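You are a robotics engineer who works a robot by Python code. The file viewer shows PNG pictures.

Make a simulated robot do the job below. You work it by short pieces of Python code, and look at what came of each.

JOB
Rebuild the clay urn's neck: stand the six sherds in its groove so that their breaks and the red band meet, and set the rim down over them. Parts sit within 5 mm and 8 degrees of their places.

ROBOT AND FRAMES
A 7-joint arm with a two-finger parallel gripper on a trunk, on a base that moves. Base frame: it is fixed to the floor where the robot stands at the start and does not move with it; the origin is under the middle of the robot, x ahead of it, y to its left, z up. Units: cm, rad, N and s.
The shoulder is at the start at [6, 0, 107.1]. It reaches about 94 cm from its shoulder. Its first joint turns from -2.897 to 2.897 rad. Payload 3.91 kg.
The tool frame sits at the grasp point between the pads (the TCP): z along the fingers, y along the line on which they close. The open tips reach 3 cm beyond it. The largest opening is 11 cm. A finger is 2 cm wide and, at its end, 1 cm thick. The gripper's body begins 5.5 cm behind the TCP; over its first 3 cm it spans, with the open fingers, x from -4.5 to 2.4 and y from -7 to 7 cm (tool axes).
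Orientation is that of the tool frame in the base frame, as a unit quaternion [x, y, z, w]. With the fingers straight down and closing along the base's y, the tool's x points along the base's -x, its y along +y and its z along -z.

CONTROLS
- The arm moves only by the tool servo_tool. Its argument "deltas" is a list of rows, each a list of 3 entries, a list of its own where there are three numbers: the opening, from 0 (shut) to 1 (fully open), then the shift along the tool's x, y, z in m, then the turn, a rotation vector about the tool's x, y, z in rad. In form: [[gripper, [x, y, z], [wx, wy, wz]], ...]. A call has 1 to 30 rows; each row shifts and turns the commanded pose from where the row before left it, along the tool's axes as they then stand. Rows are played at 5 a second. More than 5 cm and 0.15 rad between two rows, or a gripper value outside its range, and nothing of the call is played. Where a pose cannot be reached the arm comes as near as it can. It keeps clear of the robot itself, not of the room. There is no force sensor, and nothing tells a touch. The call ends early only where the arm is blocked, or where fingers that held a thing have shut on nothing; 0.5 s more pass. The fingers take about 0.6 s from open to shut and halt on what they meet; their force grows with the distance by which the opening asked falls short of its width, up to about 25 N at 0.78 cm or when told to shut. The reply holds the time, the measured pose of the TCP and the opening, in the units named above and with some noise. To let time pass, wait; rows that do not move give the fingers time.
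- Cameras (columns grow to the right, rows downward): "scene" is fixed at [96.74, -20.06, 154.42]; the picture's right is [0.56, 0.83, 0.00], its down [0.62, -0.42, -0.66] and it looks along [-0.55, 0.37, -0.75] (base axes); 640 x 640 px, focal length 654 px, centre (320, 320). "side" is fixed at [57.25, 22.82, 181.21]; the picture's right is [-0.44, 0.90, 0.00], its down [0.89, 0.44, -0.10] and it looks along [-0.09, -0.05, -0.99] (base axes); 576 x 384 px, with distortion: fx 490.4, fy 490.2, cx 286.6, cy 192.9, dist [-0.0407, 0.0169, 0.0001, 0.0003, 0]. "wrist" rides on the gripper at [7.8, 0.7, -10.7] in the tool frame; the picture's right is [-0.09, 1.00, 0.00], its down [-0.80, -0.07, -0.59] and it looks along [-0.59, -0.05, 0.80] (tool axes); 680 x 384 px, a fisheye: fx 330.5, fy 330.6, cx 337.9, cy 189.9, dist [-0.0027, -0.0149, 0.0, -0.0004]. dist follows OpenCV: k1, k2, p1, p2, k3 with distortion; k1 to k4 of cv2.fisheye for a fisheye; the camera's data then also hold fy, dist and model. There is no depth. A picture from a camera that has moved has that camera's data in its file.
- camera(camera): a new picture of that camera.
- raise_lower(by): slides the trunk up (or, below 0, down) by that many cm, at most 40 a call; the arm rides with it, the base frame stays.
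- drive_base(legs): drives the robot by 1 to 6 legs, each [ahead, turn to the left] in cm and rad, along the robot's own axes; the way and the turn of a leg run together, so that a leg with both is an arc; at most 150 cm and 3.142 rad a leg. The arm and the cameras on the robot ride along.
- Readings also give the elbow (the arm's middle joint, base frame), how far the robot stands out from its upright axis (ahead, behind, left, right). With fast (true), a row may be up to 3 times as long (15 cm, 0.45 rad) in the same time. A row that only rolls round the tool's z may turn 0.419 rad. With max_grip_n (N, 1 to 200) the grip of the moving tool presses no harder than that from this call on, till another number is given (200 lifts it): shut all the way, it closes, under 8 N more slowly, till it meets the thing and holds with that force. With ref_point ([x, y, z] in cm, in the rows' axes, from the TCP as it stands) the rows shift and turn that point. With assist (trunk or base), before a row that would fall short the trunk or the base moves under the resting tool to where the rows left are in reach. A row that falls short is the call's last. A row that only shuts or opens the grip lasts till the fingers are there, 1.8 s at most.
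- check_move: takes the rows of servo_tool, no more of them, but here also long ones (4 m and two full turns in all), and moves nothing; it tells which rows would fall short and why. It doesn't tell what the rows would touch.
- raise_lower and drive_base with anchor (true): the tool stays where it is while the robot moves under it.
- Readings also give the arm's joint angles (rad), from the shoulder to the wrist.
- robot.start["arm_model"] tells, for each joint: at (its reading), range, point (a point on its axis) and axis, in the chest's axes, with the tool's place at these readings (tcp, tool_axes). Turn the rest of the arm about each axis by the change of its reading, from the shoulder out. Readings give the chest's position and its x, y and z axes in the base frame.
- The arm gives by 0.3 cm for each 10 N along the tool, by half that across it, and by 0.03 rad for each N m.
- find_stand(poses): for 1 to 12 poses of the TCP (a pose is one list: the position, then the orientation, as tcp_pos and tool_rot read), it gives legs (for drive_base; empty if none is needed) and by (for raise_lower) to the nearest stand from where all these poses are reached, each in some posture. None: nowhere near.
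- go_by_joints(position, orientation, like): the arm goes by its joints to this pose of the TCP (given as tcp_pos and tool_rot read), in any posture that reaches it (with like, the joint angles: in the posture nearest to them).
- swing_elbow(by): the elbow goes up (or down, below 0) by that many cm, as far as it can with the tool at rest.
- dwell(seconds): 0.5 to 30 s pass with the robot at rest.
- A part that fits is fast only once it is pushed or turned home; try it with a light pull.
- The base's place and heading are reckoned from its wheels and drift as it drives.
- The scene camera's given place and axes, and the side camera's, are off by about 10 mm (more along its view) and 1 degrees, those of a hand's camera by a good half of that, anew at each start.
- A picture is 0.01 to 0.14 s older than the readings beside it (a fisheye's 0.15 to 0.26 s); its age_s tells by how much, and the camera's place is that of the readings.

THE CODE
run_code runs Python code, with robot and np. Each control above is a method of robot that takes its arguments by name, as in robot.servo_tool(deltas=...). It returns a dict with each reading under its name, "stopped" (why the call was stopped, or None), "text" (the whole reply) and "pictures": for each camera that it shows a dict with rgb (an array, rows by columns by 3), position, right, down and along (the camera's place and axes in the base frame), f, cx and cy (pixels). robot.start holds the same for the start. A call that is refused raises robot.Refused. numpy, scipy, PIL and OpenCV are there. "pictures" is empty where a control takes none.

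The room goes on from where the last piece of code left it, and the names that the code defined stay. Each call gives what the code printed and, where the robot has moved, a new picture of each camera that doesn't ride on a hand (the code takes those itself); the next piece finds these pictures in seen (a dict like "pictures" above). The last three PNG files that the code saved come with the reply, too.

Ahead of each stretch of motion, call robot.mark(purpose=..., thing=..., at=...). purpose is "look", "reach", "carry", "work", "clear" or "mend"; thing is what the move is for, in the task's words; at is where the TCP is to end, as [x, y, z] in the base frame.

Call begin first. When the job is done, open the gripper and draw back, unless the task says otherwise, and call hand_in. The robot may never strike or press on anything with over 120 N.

Request:
begin()

```text
The code runs in /workdir/runs/start0.
time: 0.0
tcp_pos: [44.67, -16.67, 105.94]
tool_rot: [0.0, 1.0, 0.0, 0.0]
finger_gap: 11.01
joint angles: [0.304, 0.204, -0.117, 1.983, 0.03, 0.956, -0.435]
elbow: [16.57, -3.52, 143.5]
trunk travel left (down, up): [-51.6, 9.4]
robot x, y, heading: [0.08, 0.03, -0.001]
stands out: [50.3, 25.0, 25.8, 25.8]
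chest position: [0.03, -0.01, 107.14]
chest axes: [[1.0, 0.0, 0.0], [0.0, 1.0, 0.0], [0.0, 0.0, 1.0]]
at 0 s; pictures: scene, side
```

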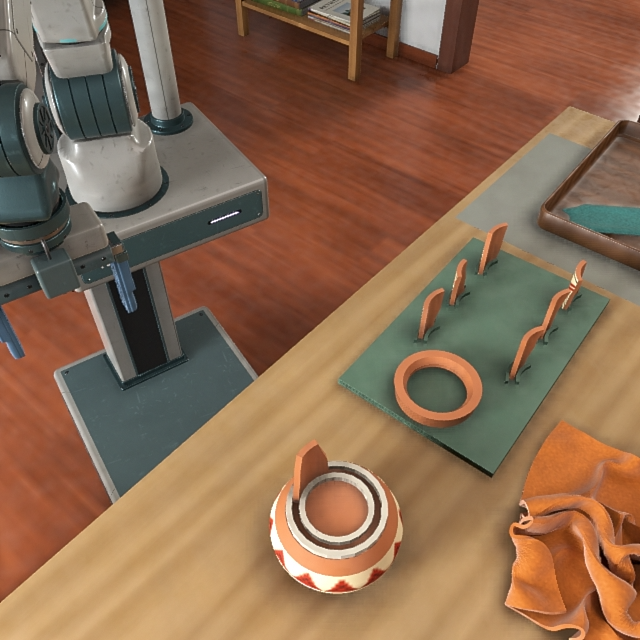

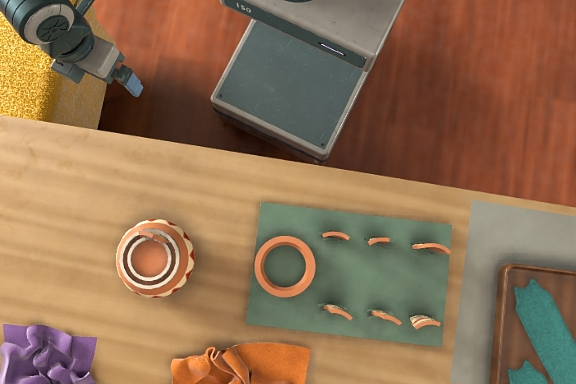

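```python
from PIL import Image
import cv2
print(robot.start.keys())
for k,v in robot.start.items():
    if k!='pictures': print(k,v)
P=robot.start['pictures']
for k,p in P.items():
    print(k,{a:b for a,b in p.items() if a!='rgb'})
def crop(p,x0,y0,x1,y1,s,name):
    im=Image.fromarray(p['rgb'] if isinstance(p,dict) else p).crop((x0,y0,x1,y1)).resize((int((x1-x0)*s),int((y1-y0)*s)),Image.BICUBIC)
    im.save(name)
crop(P['scene'],380,200,620,440,5,'a.png')
crop(P['scene'],250,420,430,610,6,'b.png')
crop(P['side'],240,190,470,360,5,'c.png')
```

```text
dict_keys(['stopped', 'text', 'time', 'tcp_pos', 'tool_rot', 'finger_gap', 'joint angles', 'elbow', 'trunk travel left (down, up)', 'robot x, y, heading', 'stands out', 'chest position', 'chest axes', 'pictures', 'arm_model'])
stopped None
text time: 0.0
tcp_pos: [44.67, -16.67, 105.94]
tool_rot: [0.0, 1.0, 0.0, 0.0]
finger_gap: 11.01
joint angles: [0.304, 0.204, -0.117, 1.983, 0.03, 0.956, -0.435]
elbow: [16.57, -3.52, 143.5]
trunk travel left (down, up): [-51.6, 9.4]
robot x, y, heading: [0.08, 0.03, -0.001]
stands out: [50.3, 25.0, 25.8, 25.8]
chest position: [0.03, -0.01, 107.14]
chest axes: [[1.0, 0.0, 0.0], [0.0, 1.0, 0.0], [0.0, 0.0, 1.0]]
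time 0.0
tcp_pos [44.67, -16.67, 105.94]
tool_rot [0.0, 1.0, 0.0, 0.0]
finger_gap 11.01
joint angles [0.304, 0.204, -0.117, 1.983, 0.03, 0.956, -0.435]
elbow [16.57, -3.52, 143.5]
trunk travel left (down, up) [-51.6, 9.4]
robot x, y, heading [0.08, 0.03, -0.001]
stands out [50.3, 25.0, 25.8, 25.8]
chest position [0.03, -0.01, 107.14]
chest axes [[1.0, 0.0, 0.0], [0.0, 1.0, 0.0], [0.0, 0.0, 1.0]]
arm_model {'at': [0.30351, 0.20351, -0.11746, 1.98287, 0.02897, 0.95661, -0.43529], 'range': [[-2.86234, 2.86234], [-1.46608, 2.05949], [-2.56563, 2.56563], [0.03491, 2.56563], [-2.86234, 2.86234], [-2.00713, 2.00713], [-3.00197, 3.00197]], 'point': [[6.0, 0.0, -15.99], [6.0, 0.0, 0.01], [8.19, -0.69, 11.17], [16.7, -3.82, 36.46], [27.02, -8.5, 33.1], [44.66, -16.7, 19.38], [44.66, -16.7, 12.38]], 'axis': [[0.0, 0.0, -1.0], [0.299, 0.9543, 0.0], [0.1929, -0.0605, 0.9794], [0.4064, 0.9134, -0.0236], [0.7411, -0.3446, -0.5762], [0.4216, 0.9068, 0.0], [0.0, 0.0, -1.0]], 'slides': [False, False, False, False, False, False, False], 'tcp': [44.66, -16.7, -1.12], 'tool_axes': [[-1.0, 0.0, 0.0], [0.0, 1.0, 0.0], [0.0, 0.0, -1.0]]}
scene {'position': array([ 96.74, -20.06, 154.42]), 'right': array([0.5588, 0.8293, 0.    ]), 'down': array([ 0.6207, -0.4183, -0.6631]), 'along': array([-0.5499,  0.3706, -0.7485]), 'f': 654.3, 'cx': 320.0, 'cy': 320.0, 'age_s': 0.021}
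wrist {'position': array([ 36.88, -16.05, 116.78]), 'right': array([ 8.770e-02,  9.961e-01, -2.000e-04]), 'down': array([ 0.8001, -0.0703,  0.5958]), 'along': array([ 0.5935, -0.0524, -0.8031]), 'f': 330.5, 'cx': 337.9, 'cy': 189.9, 'fy': 330.6, 'dist': array([-0.0027, -0.0149,  0.    , -0.0004]), 'model': 'fisheye', 'age_s': 0.159}
side {'position': array([ 57.25,  22.82, 181.21]), 'right': array([-0.4395,  0.8982,  0.    ]), 'down': array([ 0.8934,  0.4371, -0.1033]), 'along': array([-0.0928, -0.0454, -0.9946]), 'f': 490.4, 'cx': 286.6, 'cy': 192.9, 'fy': 490.2, 'dist': array([-0.0407,  0.0169,  0.0001,  0.0003,  0.    ]), 'model': 'radial', 'age_s': 0.021}
at 0 s; pictures: a.png, b.png, c.png
```

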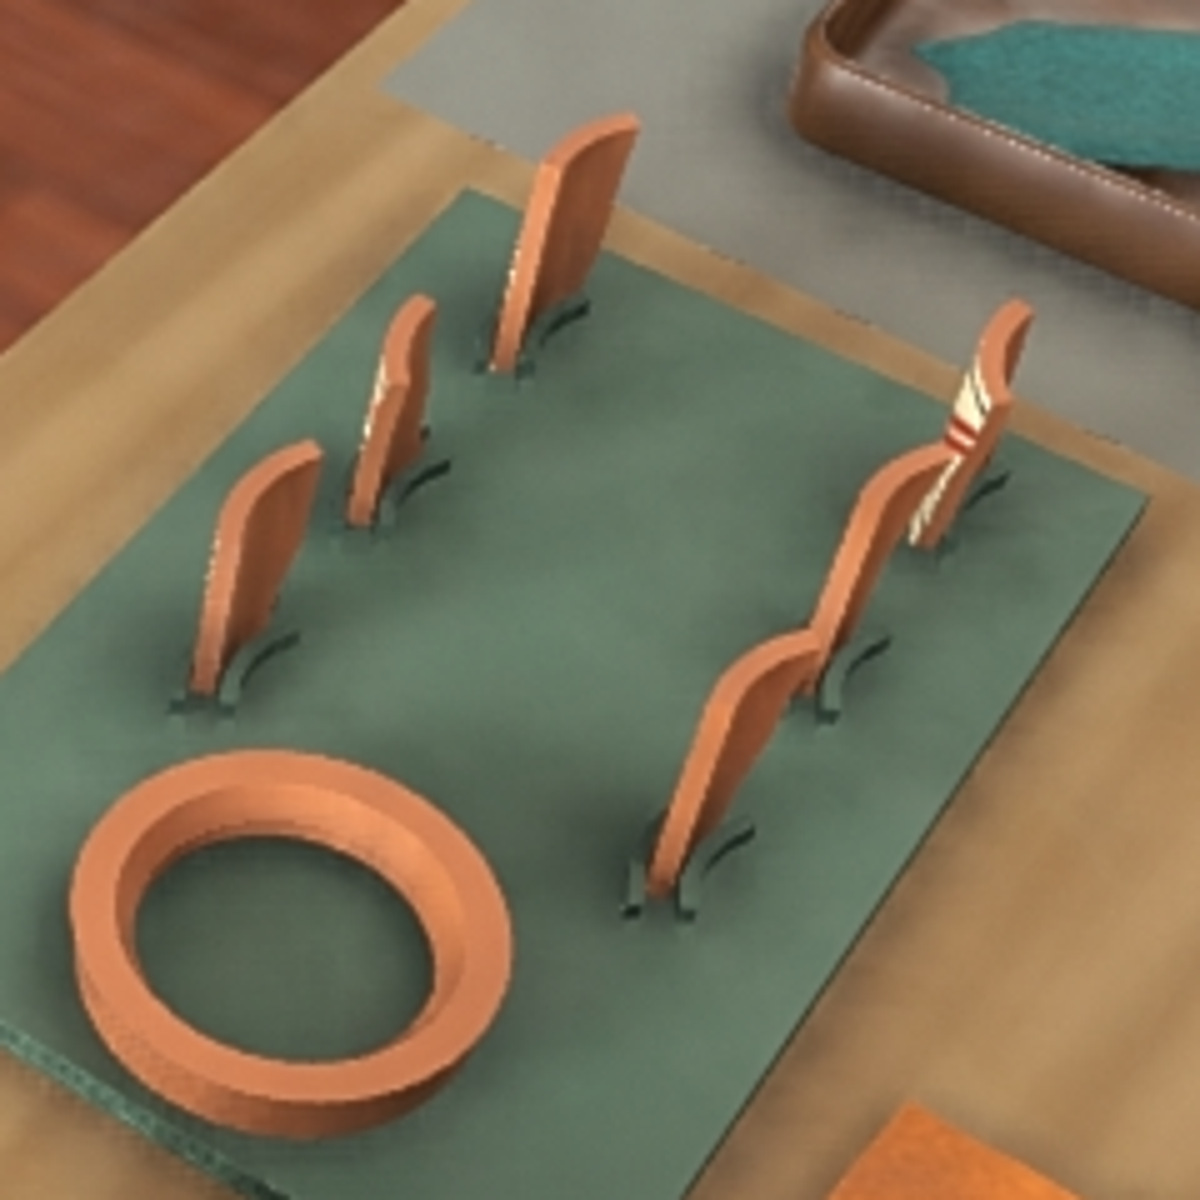

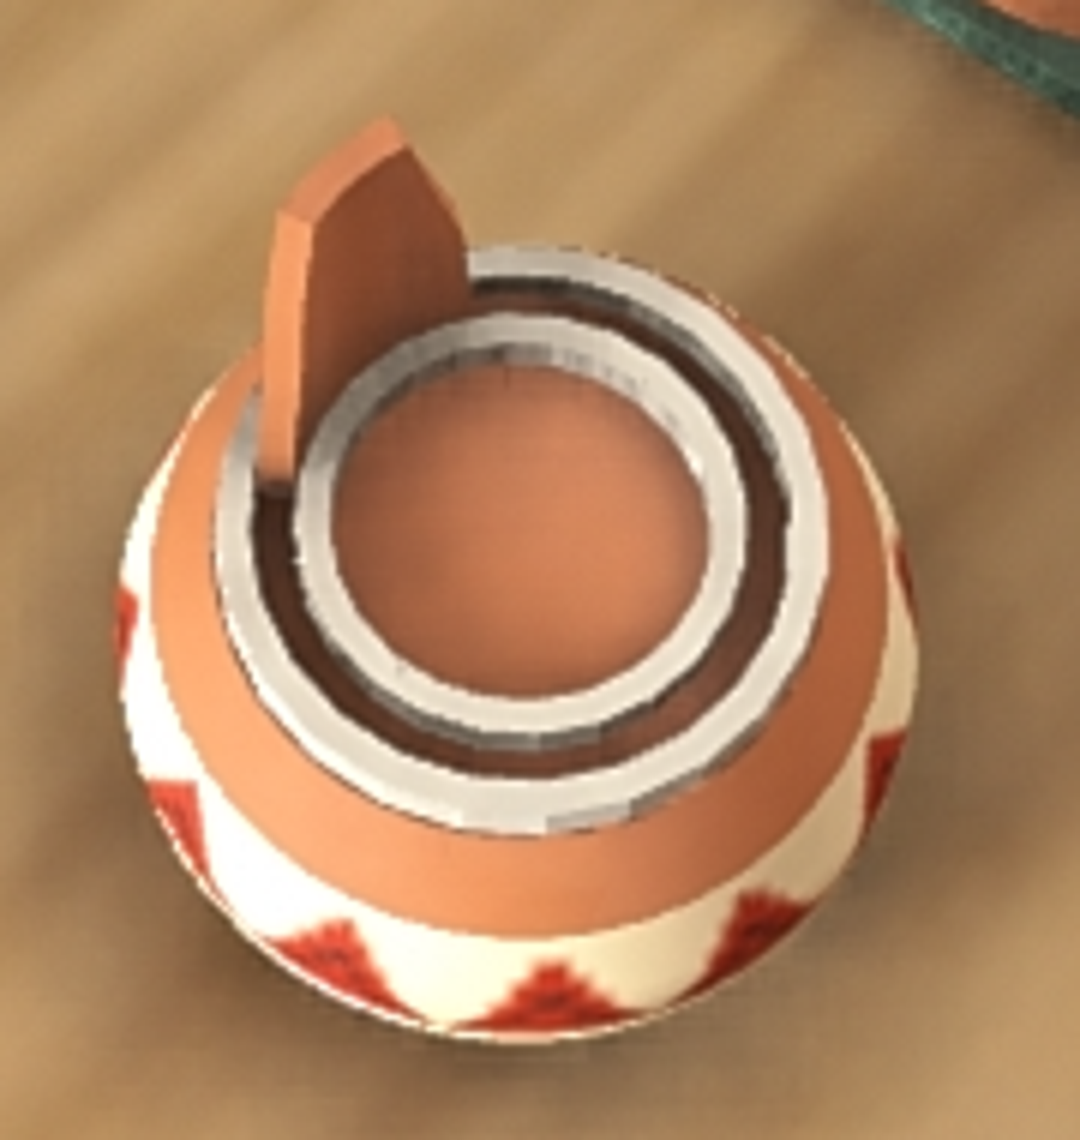

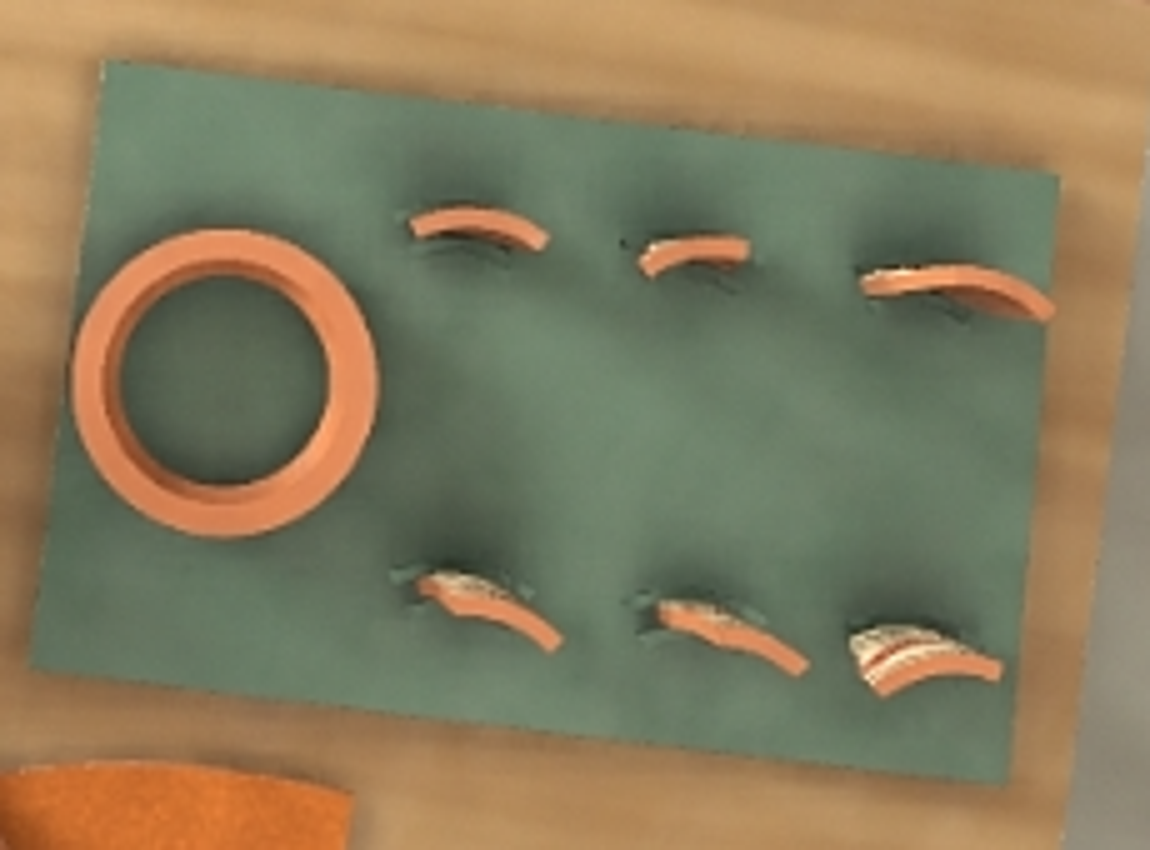

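```python
from scipy.spatial.transform import Rotation as Rot
from scipy.optimize import least_squares
np.set_printoptions(precision=3,suppress=True,linewidth=150)
def camR(p): 
    M=np.array([p['right'],p['down'],p['along']]).T
    u,s,vt=np.linalg.svd(M); return u@vt
def proj(p,X):
    X=np.atleast_2d(np.array(X,float)); c=(X-p['position'])@camR(p)
    m=p.get('model'); fx=p['f']; fy=p.get('fy',fx)
    if m=='fisheye':
        r=np.hypot(c[:,0],c[:,1]); th=np.arctan2(r,c[:,2]); k=p['dist']
        td=th*(1+k[0]*th**2+k[1]*th**4+k[2]*th**6+k[3]*th**8)
        s=td/np.maximum(r,1e-9); x=c[:,0]*s; y=c[:,1]*s
    else:
        x=c[:,0]/c[:,2]; y=c[:,1]/c[:,2]
        if m=='radial':
            k1,k2,p1,p2,k3=p['dist']; r2=x*x+y*y; d=1+k1*r2+k2*r2**2+k3*r2**3
            x,y=x*d+2*p1*x*y+p2*(r2+2*x*x), y*d+p1*(r2+2*y*y)+2*p2*x*y
    return np.stack([fx*x+p['cx'],fy*y+p['cy']],1)
def ray(p,uv):
    uv=np.atleast_2d(np.array(uv,float)); fx=p['f']; fy=p.get('fy',fx); m=p.get('model')
    x=(uv[:,0]-p['cx'])/fx; y=(uv[:,1]-p['cy'])/fy
    if m=='fisheye':
        td=np.hypot(x,y); th=td.copy(); k=p['dist']
        for i in range(20): th=td/(1+k[0]*th**2+k[1]*th**4+k[2]*th**6+k[3]*th**8)
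        s=np.sin(th)/np.maximum(td,1e-9); c=np.stack([x*s,y*s,np.cos(th)],1)
    else:
        if m=='radial':
            k1,k2,p1,p2,k3=p['dist']; x0,y0=x.copy(),y.copy()
            for i in range(20):
                r2=x*x+y*y; d=1+k1*r2+k2*r2**2+k3*r2**3
                x,y=(x0-2*p1*x*y-p2*(r2+2*x*x))/d,(y0-p1*(r2+2*y*y)-2*p2*x*y)/d
        c=np.stack([x,y,np.ones_like(x)],1); c/=np.linalg.norm(c,axis=1)[:,None]
    return c@camR(p).T
def onz(p,uv,z):
    d=ray(p,uv); t=(z-p['position'][2])/d[:,2]; return p['position']+d*t[:,None]
def tri(obs):
    A=np.zeros((3,3)); b=np.zeros(3)
    for p,uv in obs:
        d=ray(p,uv)[0]; M=np.eye(3)-np.outer(d,d); A+=M; b+=M@p['position']
    X=np.linalg.solve(A,b)
    return X,[float(np.linalg.norm(np.cross(X-p['position'],ray(p,uv)[0]))) for p,uv in obs]
S=P['scene']; D=P['side']
def sa(u,v): return (380+u/5-0.5,200+v/5-0.5)
def sc(u,v): return (240+u/5-0.5,190+v/5-0.5)
print('mat',tri([(S,sa(468,188)),(D,sc(1059,177))]))
print('mat',tri([(S,sa(1149,496)),(D,sc(1008,785))]))
print('mat',tri([(S,(337.5,379)),(D,sc(105,60))]))
print('mat',tri([(S,(492,473)),(D,sc(30,667))]))
for n,a,b in [('A',(315,445),(545,241)),('B',(425,298),(749,247)),('C',(632,118),(1050,313)),('D',(815,635),(558,645)),('E',(950,447),(805,668)),('F',(1022,303),(1001,669))]:
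    print(n,tri([(S,sa(*a)),(D,sc(*b))]))
print('urn',tri([(S,(250+521/6-.5,420+525/6-.5)),(D,(148.5,259))]))
crop(P['wrist'],0,0,680,384,2,'a.png')
crop(P['side'],105,205,205,305,10,'b.png')
```

```text
mat (array([38.044, 52.848, 76.019]), [0.05328302710767492, 0.05328302710769765])
mat (array([62.083, 61.291, 75.932]), [0.3330551413520919, 0.3330551413520718])
mat (array([51.504, 13.766, 77.777]), [0.24151192091292295, 0.24151192091293297])
mat (array([75.237, 22.   , 77.697]), [0.5457011468003606, 0.5457011468003702])
A (array([50.73 , 33.072, 84.843]), [0.17480845701500236, 0.17480845701500625])
B (array([47.416, 40.498, 84.344]), [0.12391533275303053, 0.12391533275304116])
C (array([44.503, 52.406, 83.981]), [0.12718494008808348, 0.12718494008807812])
D (array([64.383, 40.074, 84.754]), [0.4038725588365342, 0.40387255883653933])
E (array([61.113, 49.253, 84.322]), [0.2790648340627837, 0.27906483406278937])
F (array([57.841, 56.3  , 83.959]), [0.2544347296768453, 0.2544347296768487])
urn (array([71.193, -0.072, 86.626]), [0.5054239115213031, 0.5054239115213071])
at 0 s; pictures: a.png, b.png
```

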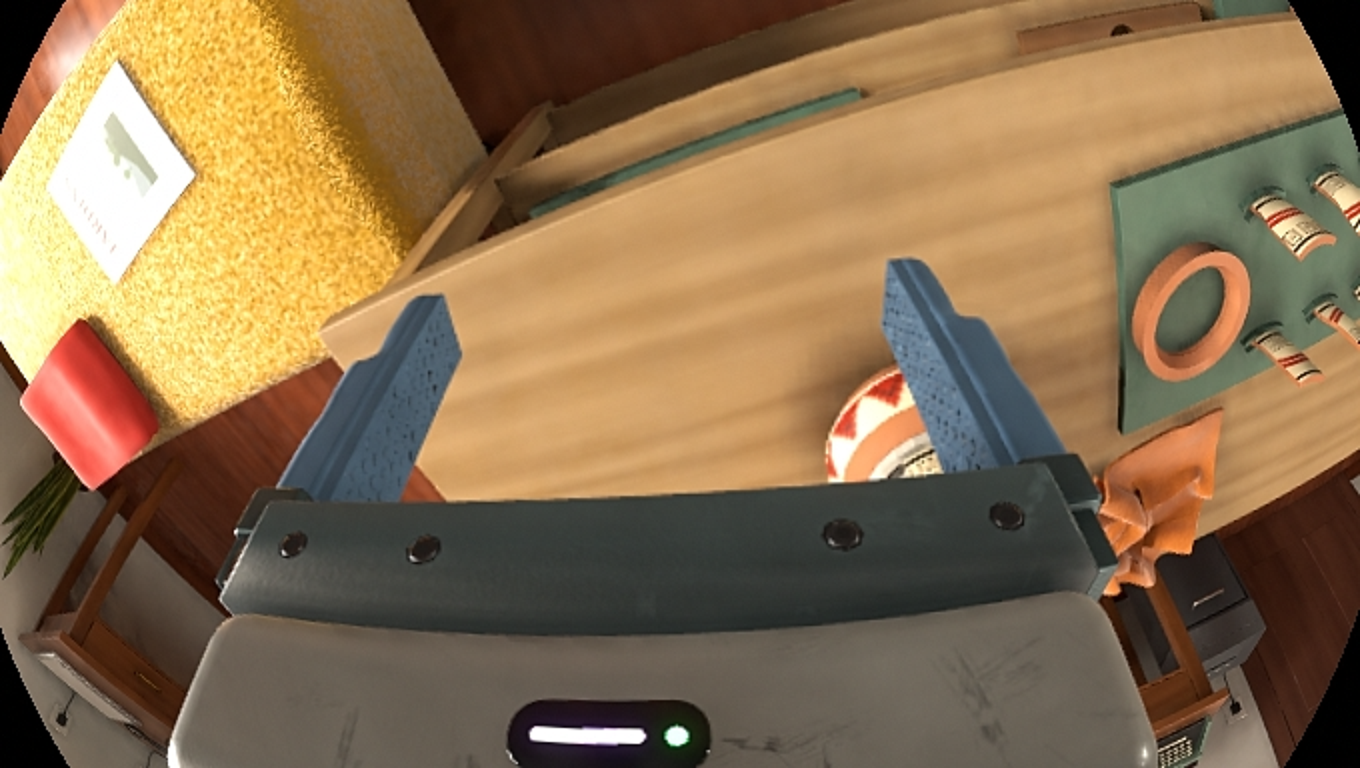

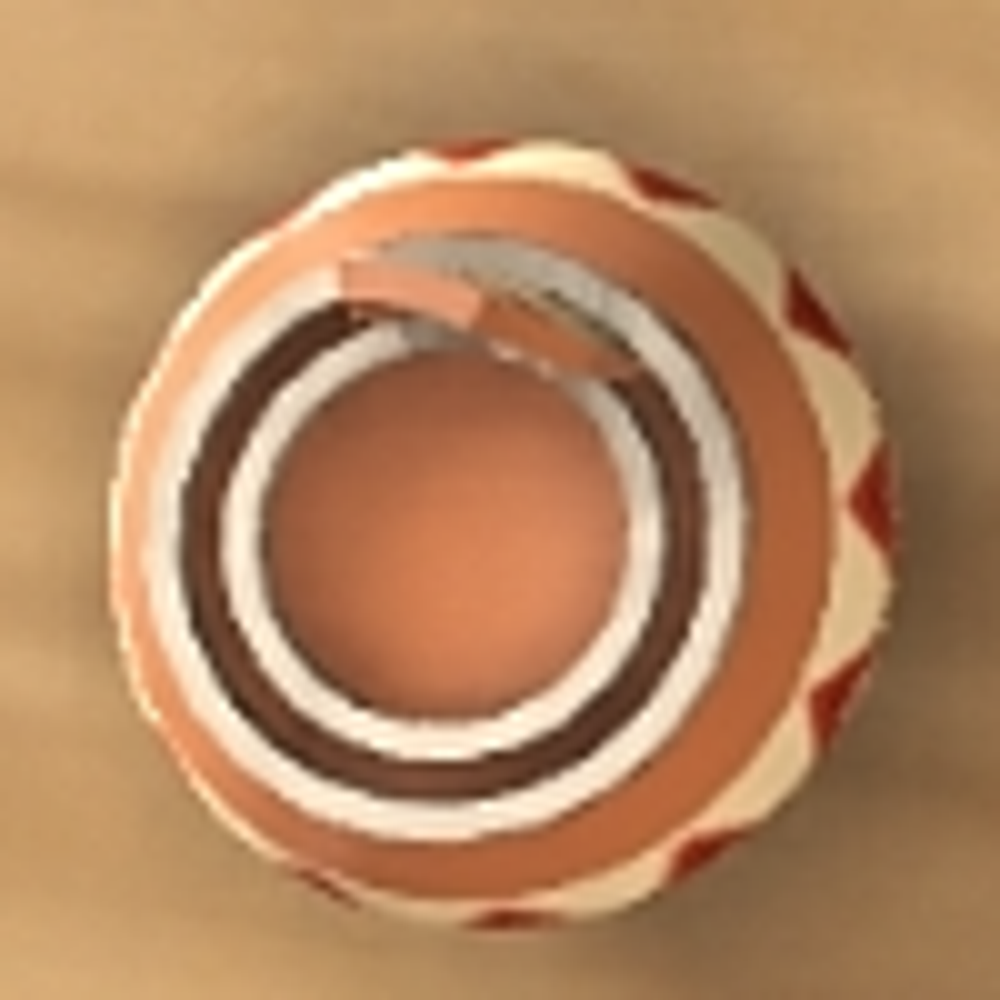

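```python
def grab(cam,n=6):
    ps=[];rs=[]
    for i in range(n):
        r=robot.camera(camera=cam); ps.append(r['pictures'][cam]); rs.append(r)
    p=dict(ps[-1]); p['f32']=np.mean([q['rgb'].astype(np.float32) for q in ps],0)
    p['rgb']=np.clip(p['f32']+.5,0,255).astype(np.uint8)
    for k in ['position','right','down','along']: 
        p[k+'_all']=np.array([q[k] for q in ps]); p[k]=p[k+'_all'].mean(0)
    p['reads']=[{k:v for k,v in r.items() if k!='pictures'} for r in rs]
    return p
W0=grab('wrist',4); print(W0['position_all'],W0['along_all']); print(W0['reads'][-1])
S0=grab('scene',6); D0=grab('side',6)
print('edge side',onz(D,[(0,116),(300,161),(575,206)],76.5))
print('edge scene',onz(S,[(0,601),(300,340),(570,106)],76.5))
print('base FL',tri([(S,(205,308)),(D,(325,153))]))
for z in [10,20,25,30]:
    print(z,onz(D,[(211,97),(325,153)],z),onz(S,[(55,371),(205,308)],z))
print('chest',tri([(S,(267,178)),(D,(375,57))]))
print(onz(S,[(267,178),(192,104),(110,238)],83))
def Rz(a): return Rot.from_rotvec([0,0,a])
Rdown=Rot.from_quat([0,1,0,0])
poses=[[57,55,84]+list((Rz(0.33+1.57)*Rdown).as_quat()),[76,0,105]+list((Rz(1.57)*Rdown).as_quat()),[76,0,92]+list((Rz(1.57)*Rdown).as_quat())]
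print(robot.find_stand(poses=poses)['text'])
crop(S0,380,200,620,440,5,'a.png')
crop(S0,250,420,430,610,6,'b.png')
```

```text
[[ 36.88 -16.05 116.78]
 [ 36.88 -16.05 116.78]
 [ 36.88 -16.05 116.78]
 [ 36.88 -16.05 116.78]] [[ 0.594 -0.052 -0.803]
 [ 0.594 -0.052 -0.803]
 [ 0.594 -0.052 -0.803]
 [ 0.594 -0.052 -0.803]]
{'stopped': None, 'text': 'taken', 'taken': ''}
edge side [[ 59.978 -46.442  76.5  ]
 [ 39.978  17.594  76.5  ]
 [ 22.585  75.409  76.5  ]]
edge scene [[ 54.764 -36.246  76.5  ]
 [ 41.195  13.635  76.5  ]
 [ 17.678 100.75   76.5  ]]
base FL (array([31.699, 12.995, 76.31 ]), [9.644195535826128, 9.644195535826123])
10 [[ 22.088 -24.622  10.   ]
 [ 22.533  20.974  10.   ]] [[-34.625 -19.68   10.   ]
 [-32.611  25.539  10.   ]]
20 [[ 24.142 -21.851  20.   ]
 [ 24.56   21.081  20.   ]] [[-25.529 -19.707  20.   ]
 [-23.655  22.382  20.   ]]
25 [[ 25.169 -20.466  25.   ]
 [ 25.574  21.135  25.   ]] [[-20.981 -19.72   25.   ]
 [-19.176  20.803  25.   ]]
30 [[ 26.196 -19.08   30.   ]
 [ 26.588  21.189  30.   ]] [[-16.433 -19.733  30.   ]
 [-14.698  19.224  30.   ]]
chest (array([17.153, 22.604, 88.731]), [0.2973851556450197, 0.2973851556450216])
[[ 10.519  26.504  83.   ]
 [-19.797  26.659  83.   ]
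 [ 10.115  -3.226  83.   ]]
legs: [[0.0, 0.464], [16.77, 0.0], [0.0, -0.202]]
by: 0.0
at 0 s; pictures: scene, side, a.png, b.png
```

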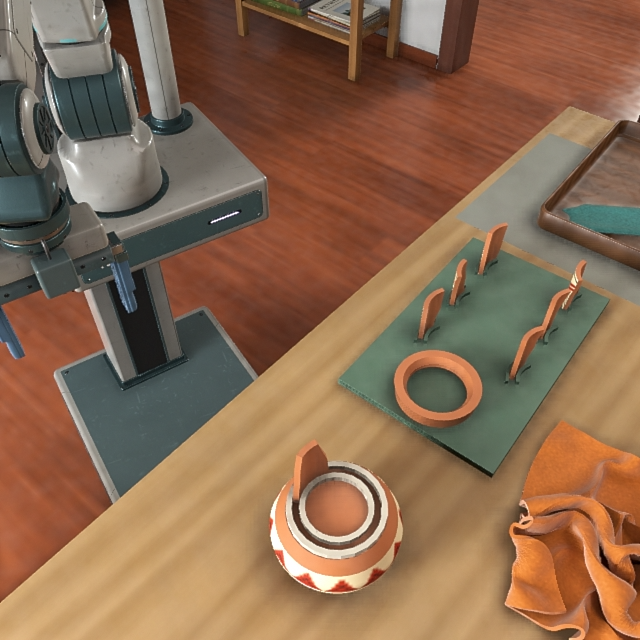

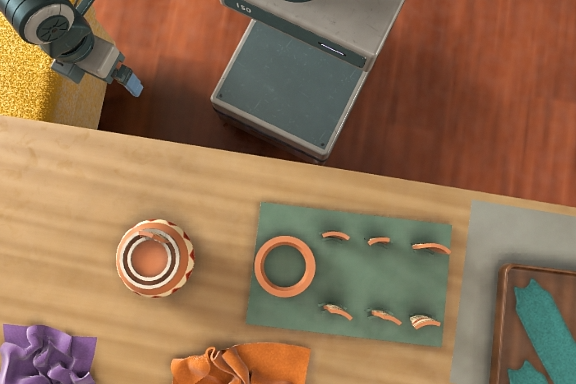

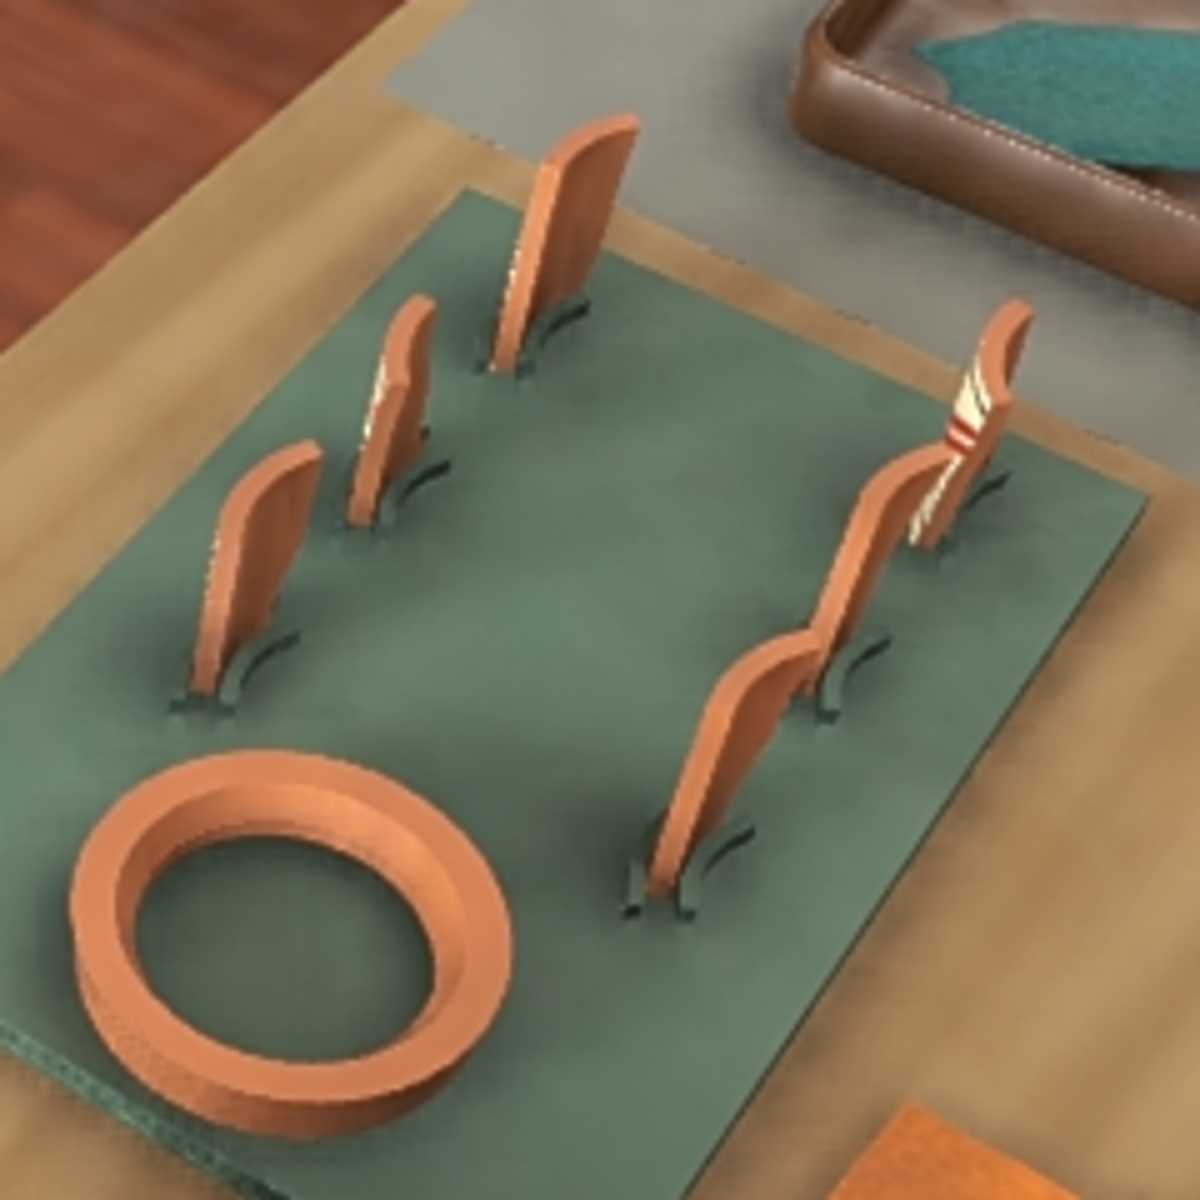

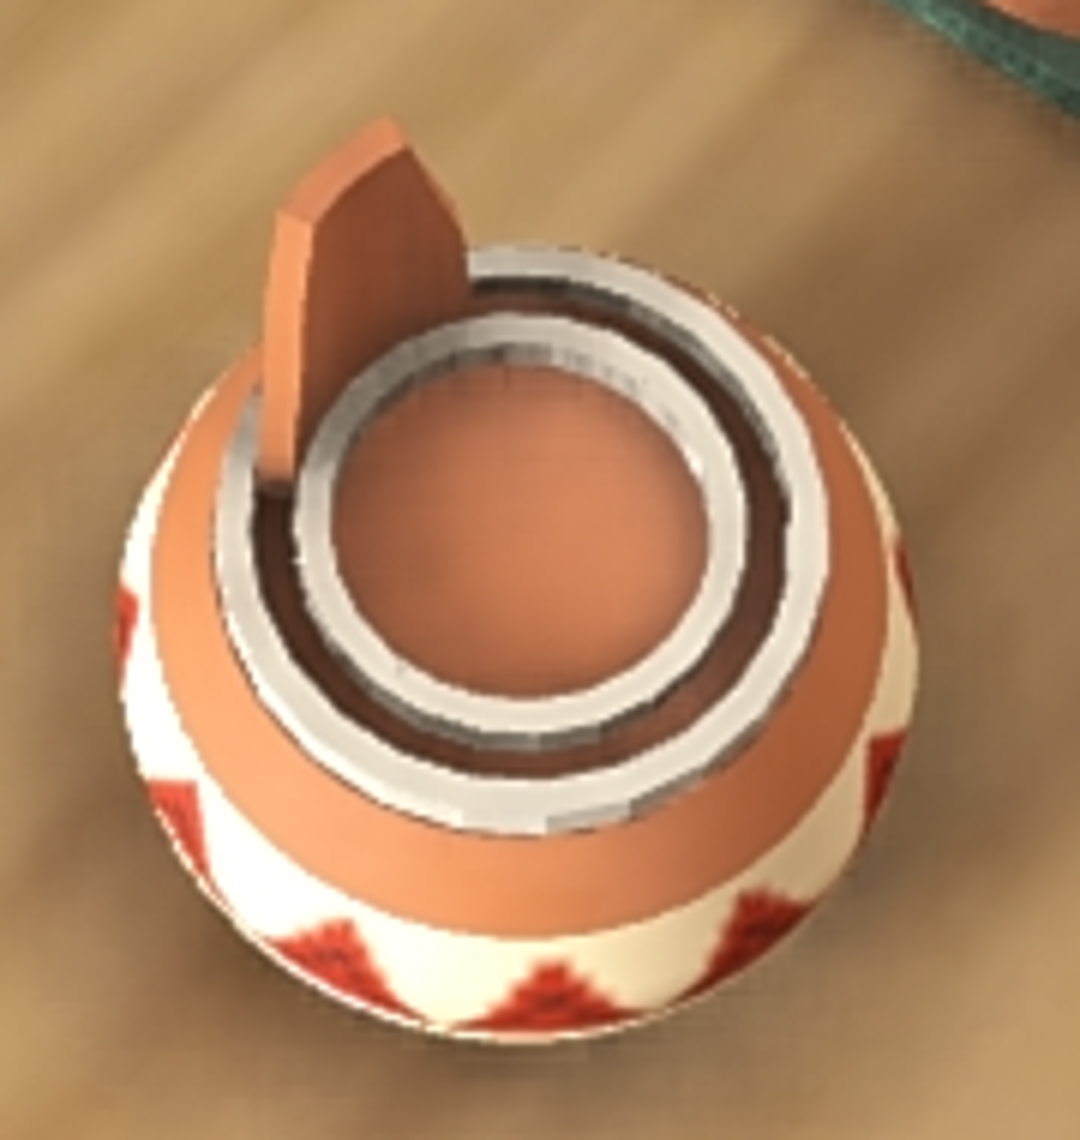

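```python
W0['tcp']=np.array(robot.start['tcp_pos']); W0['q']=np.array(robot.start['tool_rot'])
robot.mark(purpose="reach",thing="sherds",at=[61.4,-0.6,106])
r=robot.drive_base(legs=[[14,0.3]])
print(r['text'])
W1=grab('wrist',4); W1['tcp']=np.array(r['tcp_pos']); W1['q']=np.array(r['tool_rot']); W1['r']={k:v for k,v in r.items() if k!='pictures'}
print(W1['position_all'])
crop(W1,0,0,680,384,2,'a.png')
```

```text
time: 1.6
tcp_pos: [61.5, -1.08, 105.91]
tool_rot: [-0.147, 0.989, 0.0, -0.001]
finger_gap: 11.01
joint angles: [0.304, 0.204, -0.117, 1.983, 0.028, 0.956, -0.435]
elbow: [30.78, 2.86, 143.24]
trunk travel left (down, up): [-51.6, 9.4]
robot x, y, heading: [14.02, 2.05, 0.298]
stands out: [50.4, 25.0, 25.8, 25.8]
chest position: [13.89, 1.98, 107.03]
chest axes: [[0.9566, 0.2913, -0.0005], [-0.2913, 0.9566, -0.0001], [0.0005, 0.0003, 1.0]]
[[ 53.84  -2.57 116.75]
 [ 53.84  -2.57 116.75]
 [ 53.84  -2.57 116.75]
 [ 53.84  -2.57 116.75]]
at 2 s; pictures: scene, side, a.png
```

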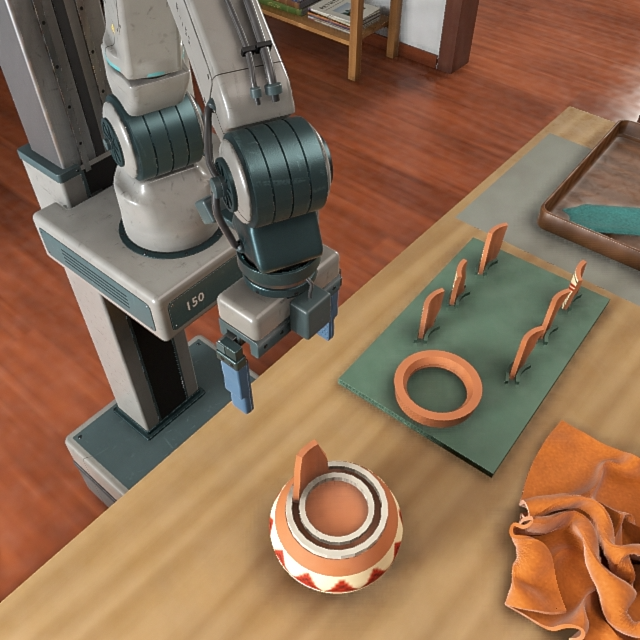

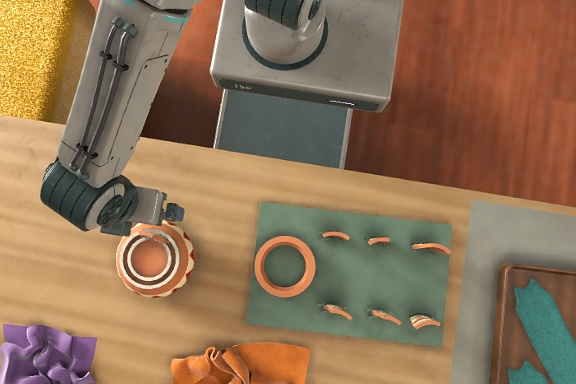

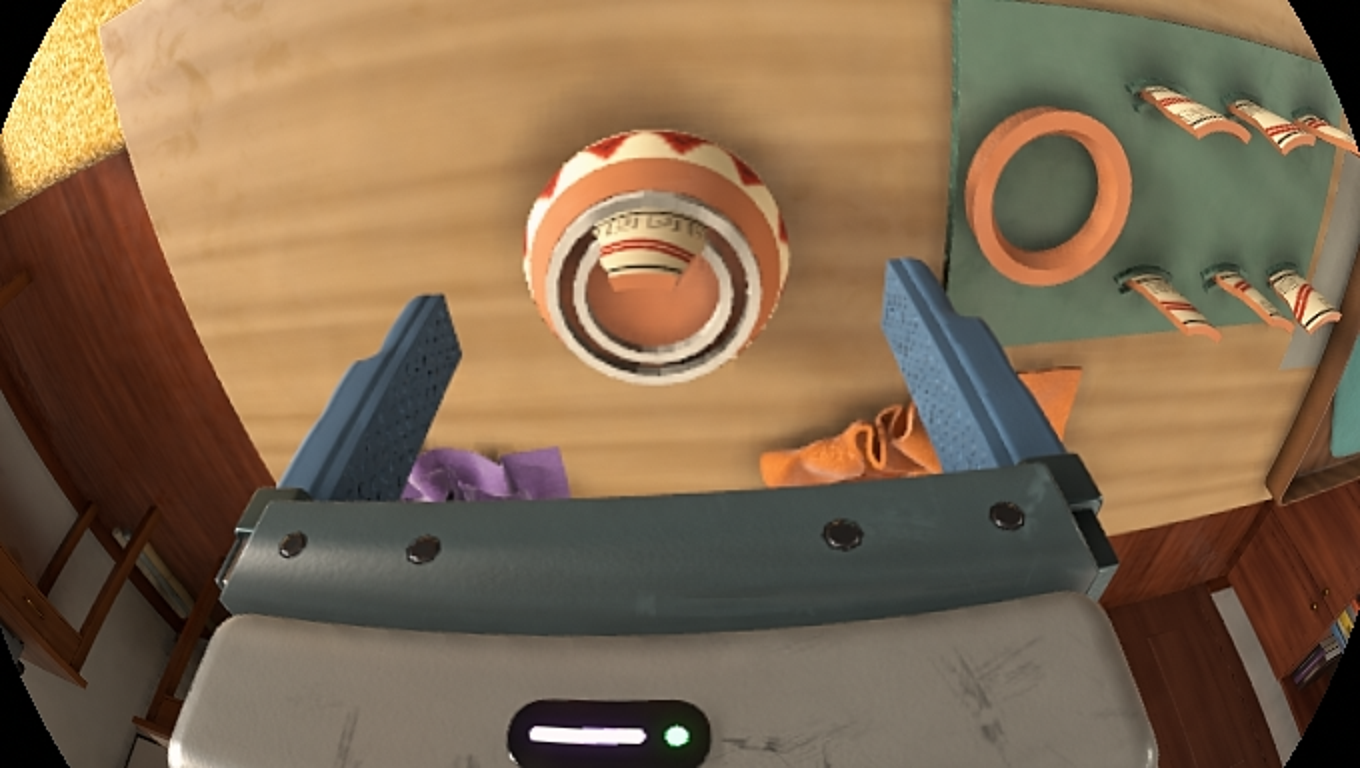

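```python
from scipy.spatial.transform import Slerp
from scipy.interpolate import PchipInterpolator
Rtc0=Rdown.as_matrix().T@camR(W0)
ptc0=np.array([7.8,0.67,-10.74])
def toolpose(p):
    R=camR(p)@Rtc0.T
    return p['position']-R@ptc0, Rot.from_matrix(R)
for w in (W0,W1):
    pp,RR=toolpose(w); print(pp,w['tcp'],RR.as_quat(),w['q'])
TH=0.32
ex=np.array([np.cos(TH),np.sin(TH),0]); ey=np.array([-np.sin(TH),np.cos(TH),0]); ez=np.array([0,0,1.])
def T(u,v,z): return u*ex+v*ey+z*ez
def ori(yaw,tilt=0): return Rz(yaw)*Rot.from_rotvec([0,-tilt,0])*Rdown
Ws=[W0,W1]; W0['g']=W1['g']=11.0
S1=grab('scene',3); D1=grab('side',3); W1['S']=S1; W1['D']=D1; W0['S']=S0; W0['D']=D0
state={'g':1.0}
state['p'],state['R']=toolpose(W1)
def plan(wps,vmax=4.0,wmax=0.13,blend=0.0,ramp=2.0,p0=None,R0=None,g0=None):
    # wps: list of (pos,Rot,grip). returns rows and poses
    ps=[state['p'] if p0 is None else p0]+[np.array(w[0],float) for w in wps]
    Rs=[state['R'] if R0 is None else R0]+[w[1] for w in wps]
    gs=[state['g'] if g0 is None else g0]+[w[2] for w in wps]
    vs=[w[3] if len(w)>3 else vmax for w in wps]
    dt=[max(np.linalg.norm(ps[i+1]-ps[i])/vs[i],(Rs[i].inv()*Rs[i+1]).magnitude()/wmax,1e-3) for i in range(len(wps))]
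    t=np.r_[0,np.cumsum(dt)]; L=t[-1]
    sl=Slerp(t,Rot.concatenate(Rs)); ps=np.array(ps)
    n=int(np.ceil(L+ramp)); w=n-L
    out=[]
    for k in range(1,n+1):
        tt=np.clip(np.linspace(k-w,k,21),0,L)   # moving average: eases ends, rounds corners
        p=np.array([np.interp(tt,t,ps[:,j]).mean() for j in range(3)])
        out.append((p,sl(tt).mean(),float(np.interp(tt,t,gs).mean())))
    out[-1]=(ps[-1],Rs[-1],gs[-1])
    rows=[]; p,R=ps[0],Rs[0]
    for q,Q,g in out:
        rows.append([float(np.clip(g,0,1)),[float(x) for x in R.inv().apply(q-p)/100],[float(x) for x in (R.inv()*Q).as_rotvec()]]); p,R=q,Q
    return rows,out
def snap(r=None,fixed=True,n=4):
    import time; time.sleep(0.3)
    w=grab('wrist',n)
    if r is not None:
        w['tcp']=np.array(r['tcp_pos']); w['q']=np.array(r['tool_rot']); w['r']={k:v for k,v in r.items() if k!='pictures'}; w['g']=r['finger_gap']
    if fixed: w['S']=grab('scene',2); w['D']=grab('side',2)
    Ws.append(w); return w
def move(wps,look=True,grip=None,**kw):
    rows,out=plan(wps,**kw)
    for i in range(0,len(rows),30):
        a={'deltas':rows[i:i+30]}
        if grip: a['max_grip_n']=grip
        r=robot.servo_tool(**a)
        if r['stopped']: print('STOPPED',r['text']); break
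    state['p'],state['R'],state['g']=out[-1]; state['r']=r
    print(len(rows),'rows; tcp',r['tcp_pos'],'gap',r['finger_gap'],'j',r['joint angles'],'trunk',r['trunk travel left (down, up)'])
    if look:
        w=snap(r); pp,RR=toolpose(w); w['cmd']=(state['p'].copy(),state['R'])
        print('view',len(Ws)-1,'pos',pp,'err',pp-state['p'],'roterr',(RR*state['R'].inv()).as_rotvec())
        if r['stopped']: state['p'],state['R']=pp,RR
        return w
    return r
def check(wps):
    rows=[];p,R=state['p'],state['R']
    for w in wps:
        q,Q,g=np.array(w[0],float),w[1],w[2]
        rows.append([g,[float(x) for x in R.inv().apply(q-p)/100],[float(x) for x in (R.inv()*Q).as_rotvec()]]); p,R=q,Q
    print(robot.check_move(deltas=rows)['text'])
L1=(T(59.5,-21.5,97),ori(TH,0.42),1.0)
L2=(T(54,14,89),ori(TH+0.1,0.42),1.0)
L3=(T(55,28,88.5),ori(TH+0.1,0.42),1.0)
L4=(T(68,26,90),ori(TH,0.35),1.0)
check([L1,L2,L3,L4])
```

```text
[ 44.68 -16.72 106.04] [ 44.67 -16.67 105.94] [0. 1. 0. 0.] [0. 1. 0. 0.]
[ 61.483  -0.95  105.998] [ 61.5   -1.08 105.91] [-0.147  0.989 -0.    -0.001] [-0.147  0.989  0.    -0.001]
every row is in reach
at 2 s; pictures: scene, side
```

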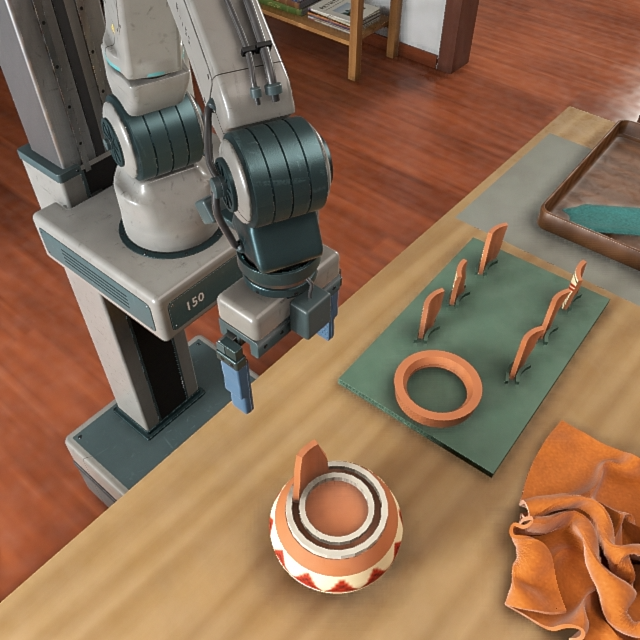

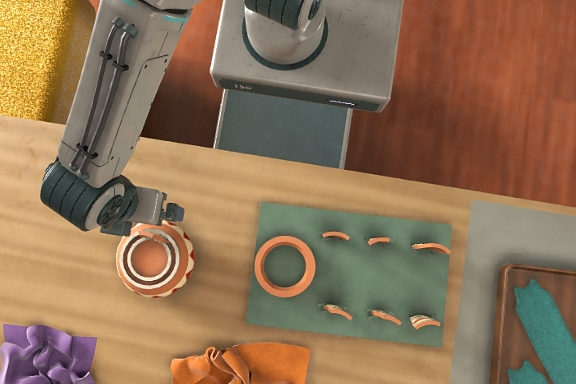

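```python
L1=(T(58.5,-21.5,97),ori(TH,0.42),1.0)
robot.mark(purpose="look",thing="breaks and red band of the urn's neck",at=[float(x) for x in L1[0]])
w=move([L1])
crop(w,0,0,680,384,2,'a.png')
crop(w,220,80,440,260,6,'b.png')
```

```text
6 rows; tcp [62.18, -2.07, 96.82] gap 11.01 j [0.667, 0.26, 0.148, 2.306, 0.691, 0.276, -1.194] trunk [-51.6, 9.4]
view 2 pos [62.128 -2.127 96.936] err [-0.166 -0.121 -0.064] roterr [-0.005  0.    -0.001]
at 3 s; pictures: scene, side, a.png, b.png
```

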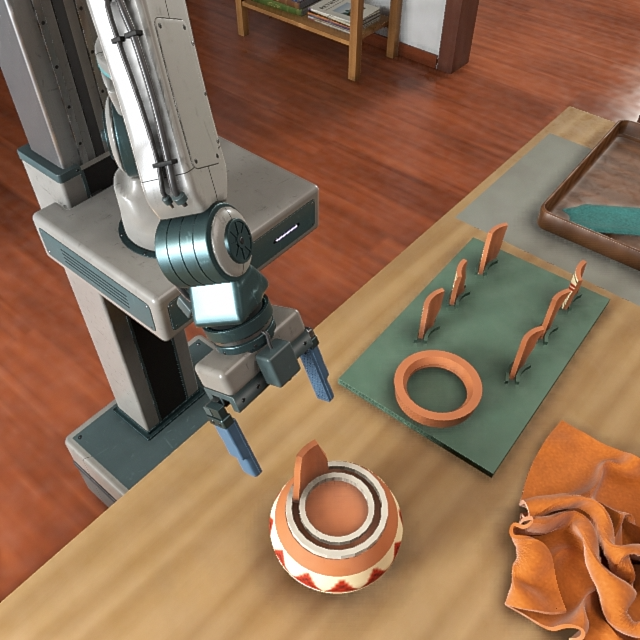

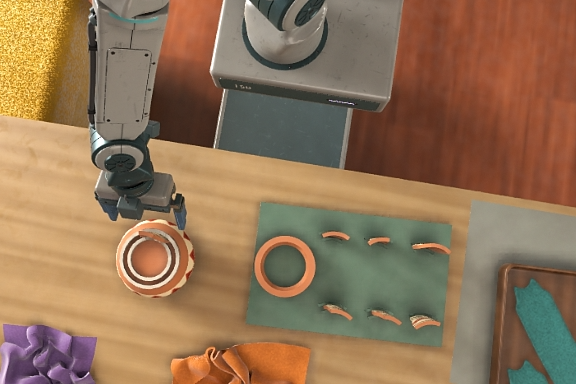

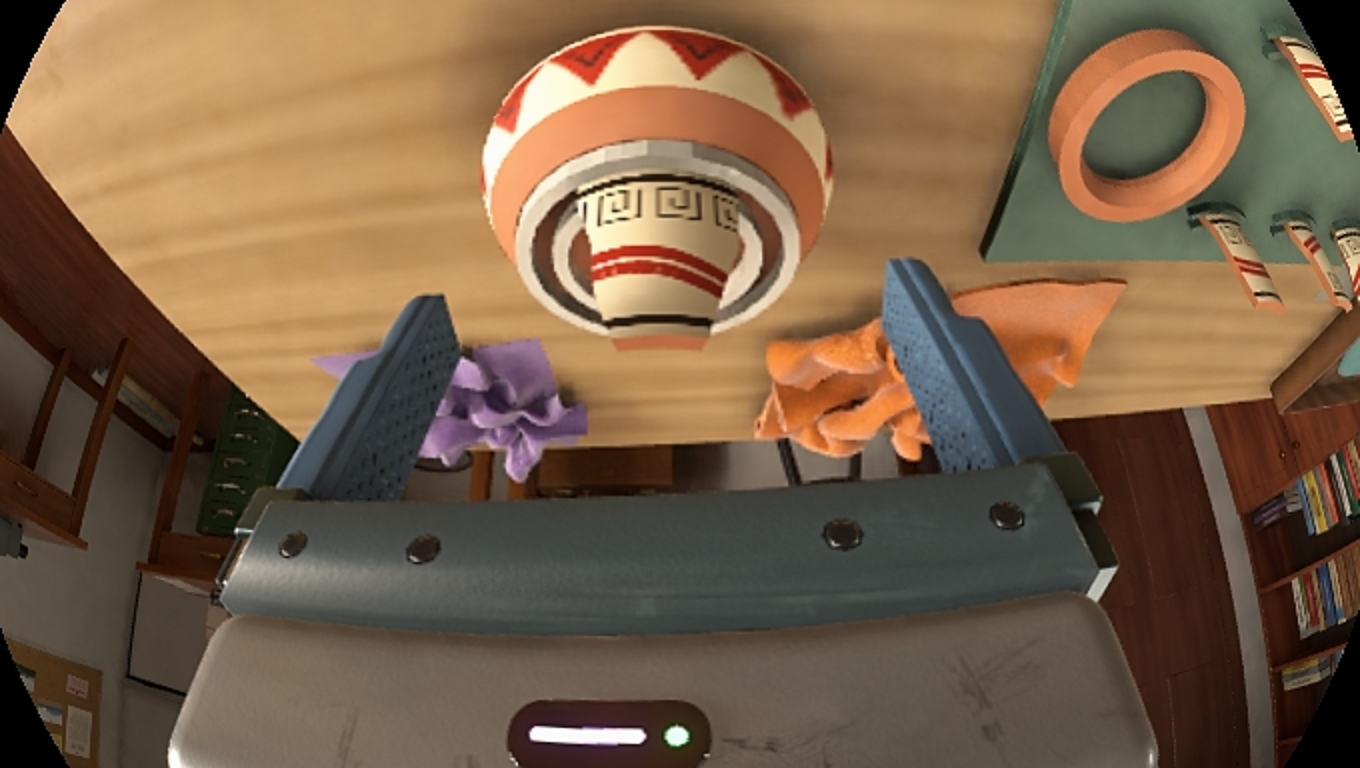

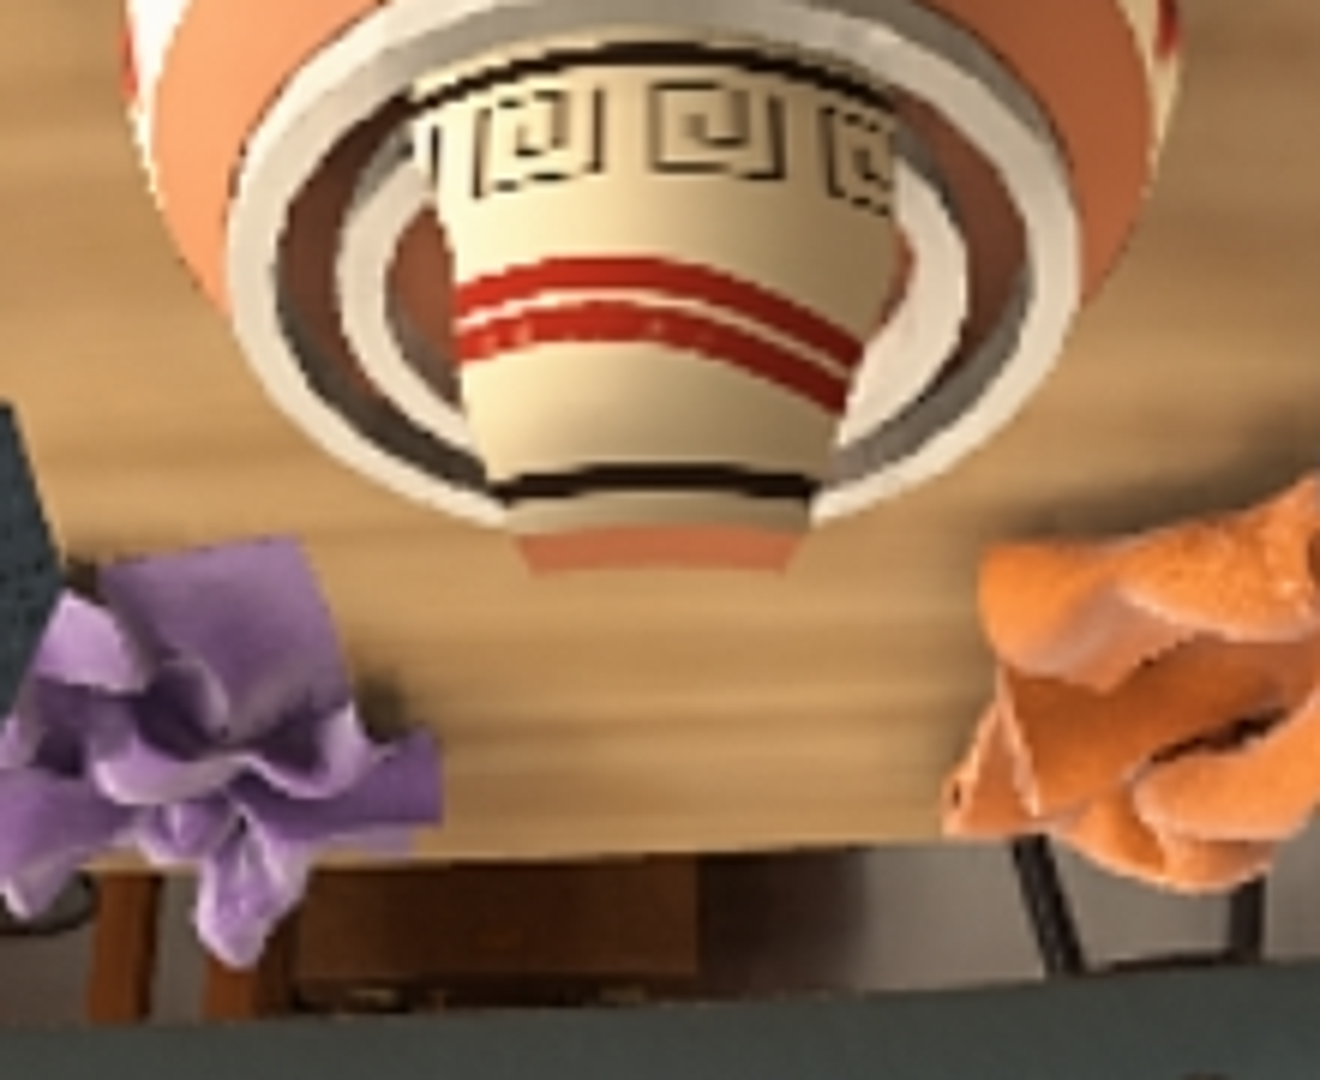

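```python
L2=(T(52.5,13,87),ori(TH+0.15,0.25),1.0)
robot.mark(purpose="look",thing="breaks and red band of the sherds",at=[float(x) for x in L2[0]])
w=move([(T(55.5,-8,95),ori(TH+0.06,0.32),1.0),L2])
crop(w,0,0,680,384,2,'a.png')
```

```text
12 rows; tcp [45.63, 28.84, 86.85] gap 11.01 j [-0.689, 0.442, -0.19, 2.473, 0.55, -0.009, -0.195] trunk [-51.6, 9.4]
view 3 pos [45.532 28.685 86.987] err [-0.213 -0.17  -0.013] roterr [ 0.004 -0.003 -0.002]
at 6 s; pictures: scene, side, a.png
```

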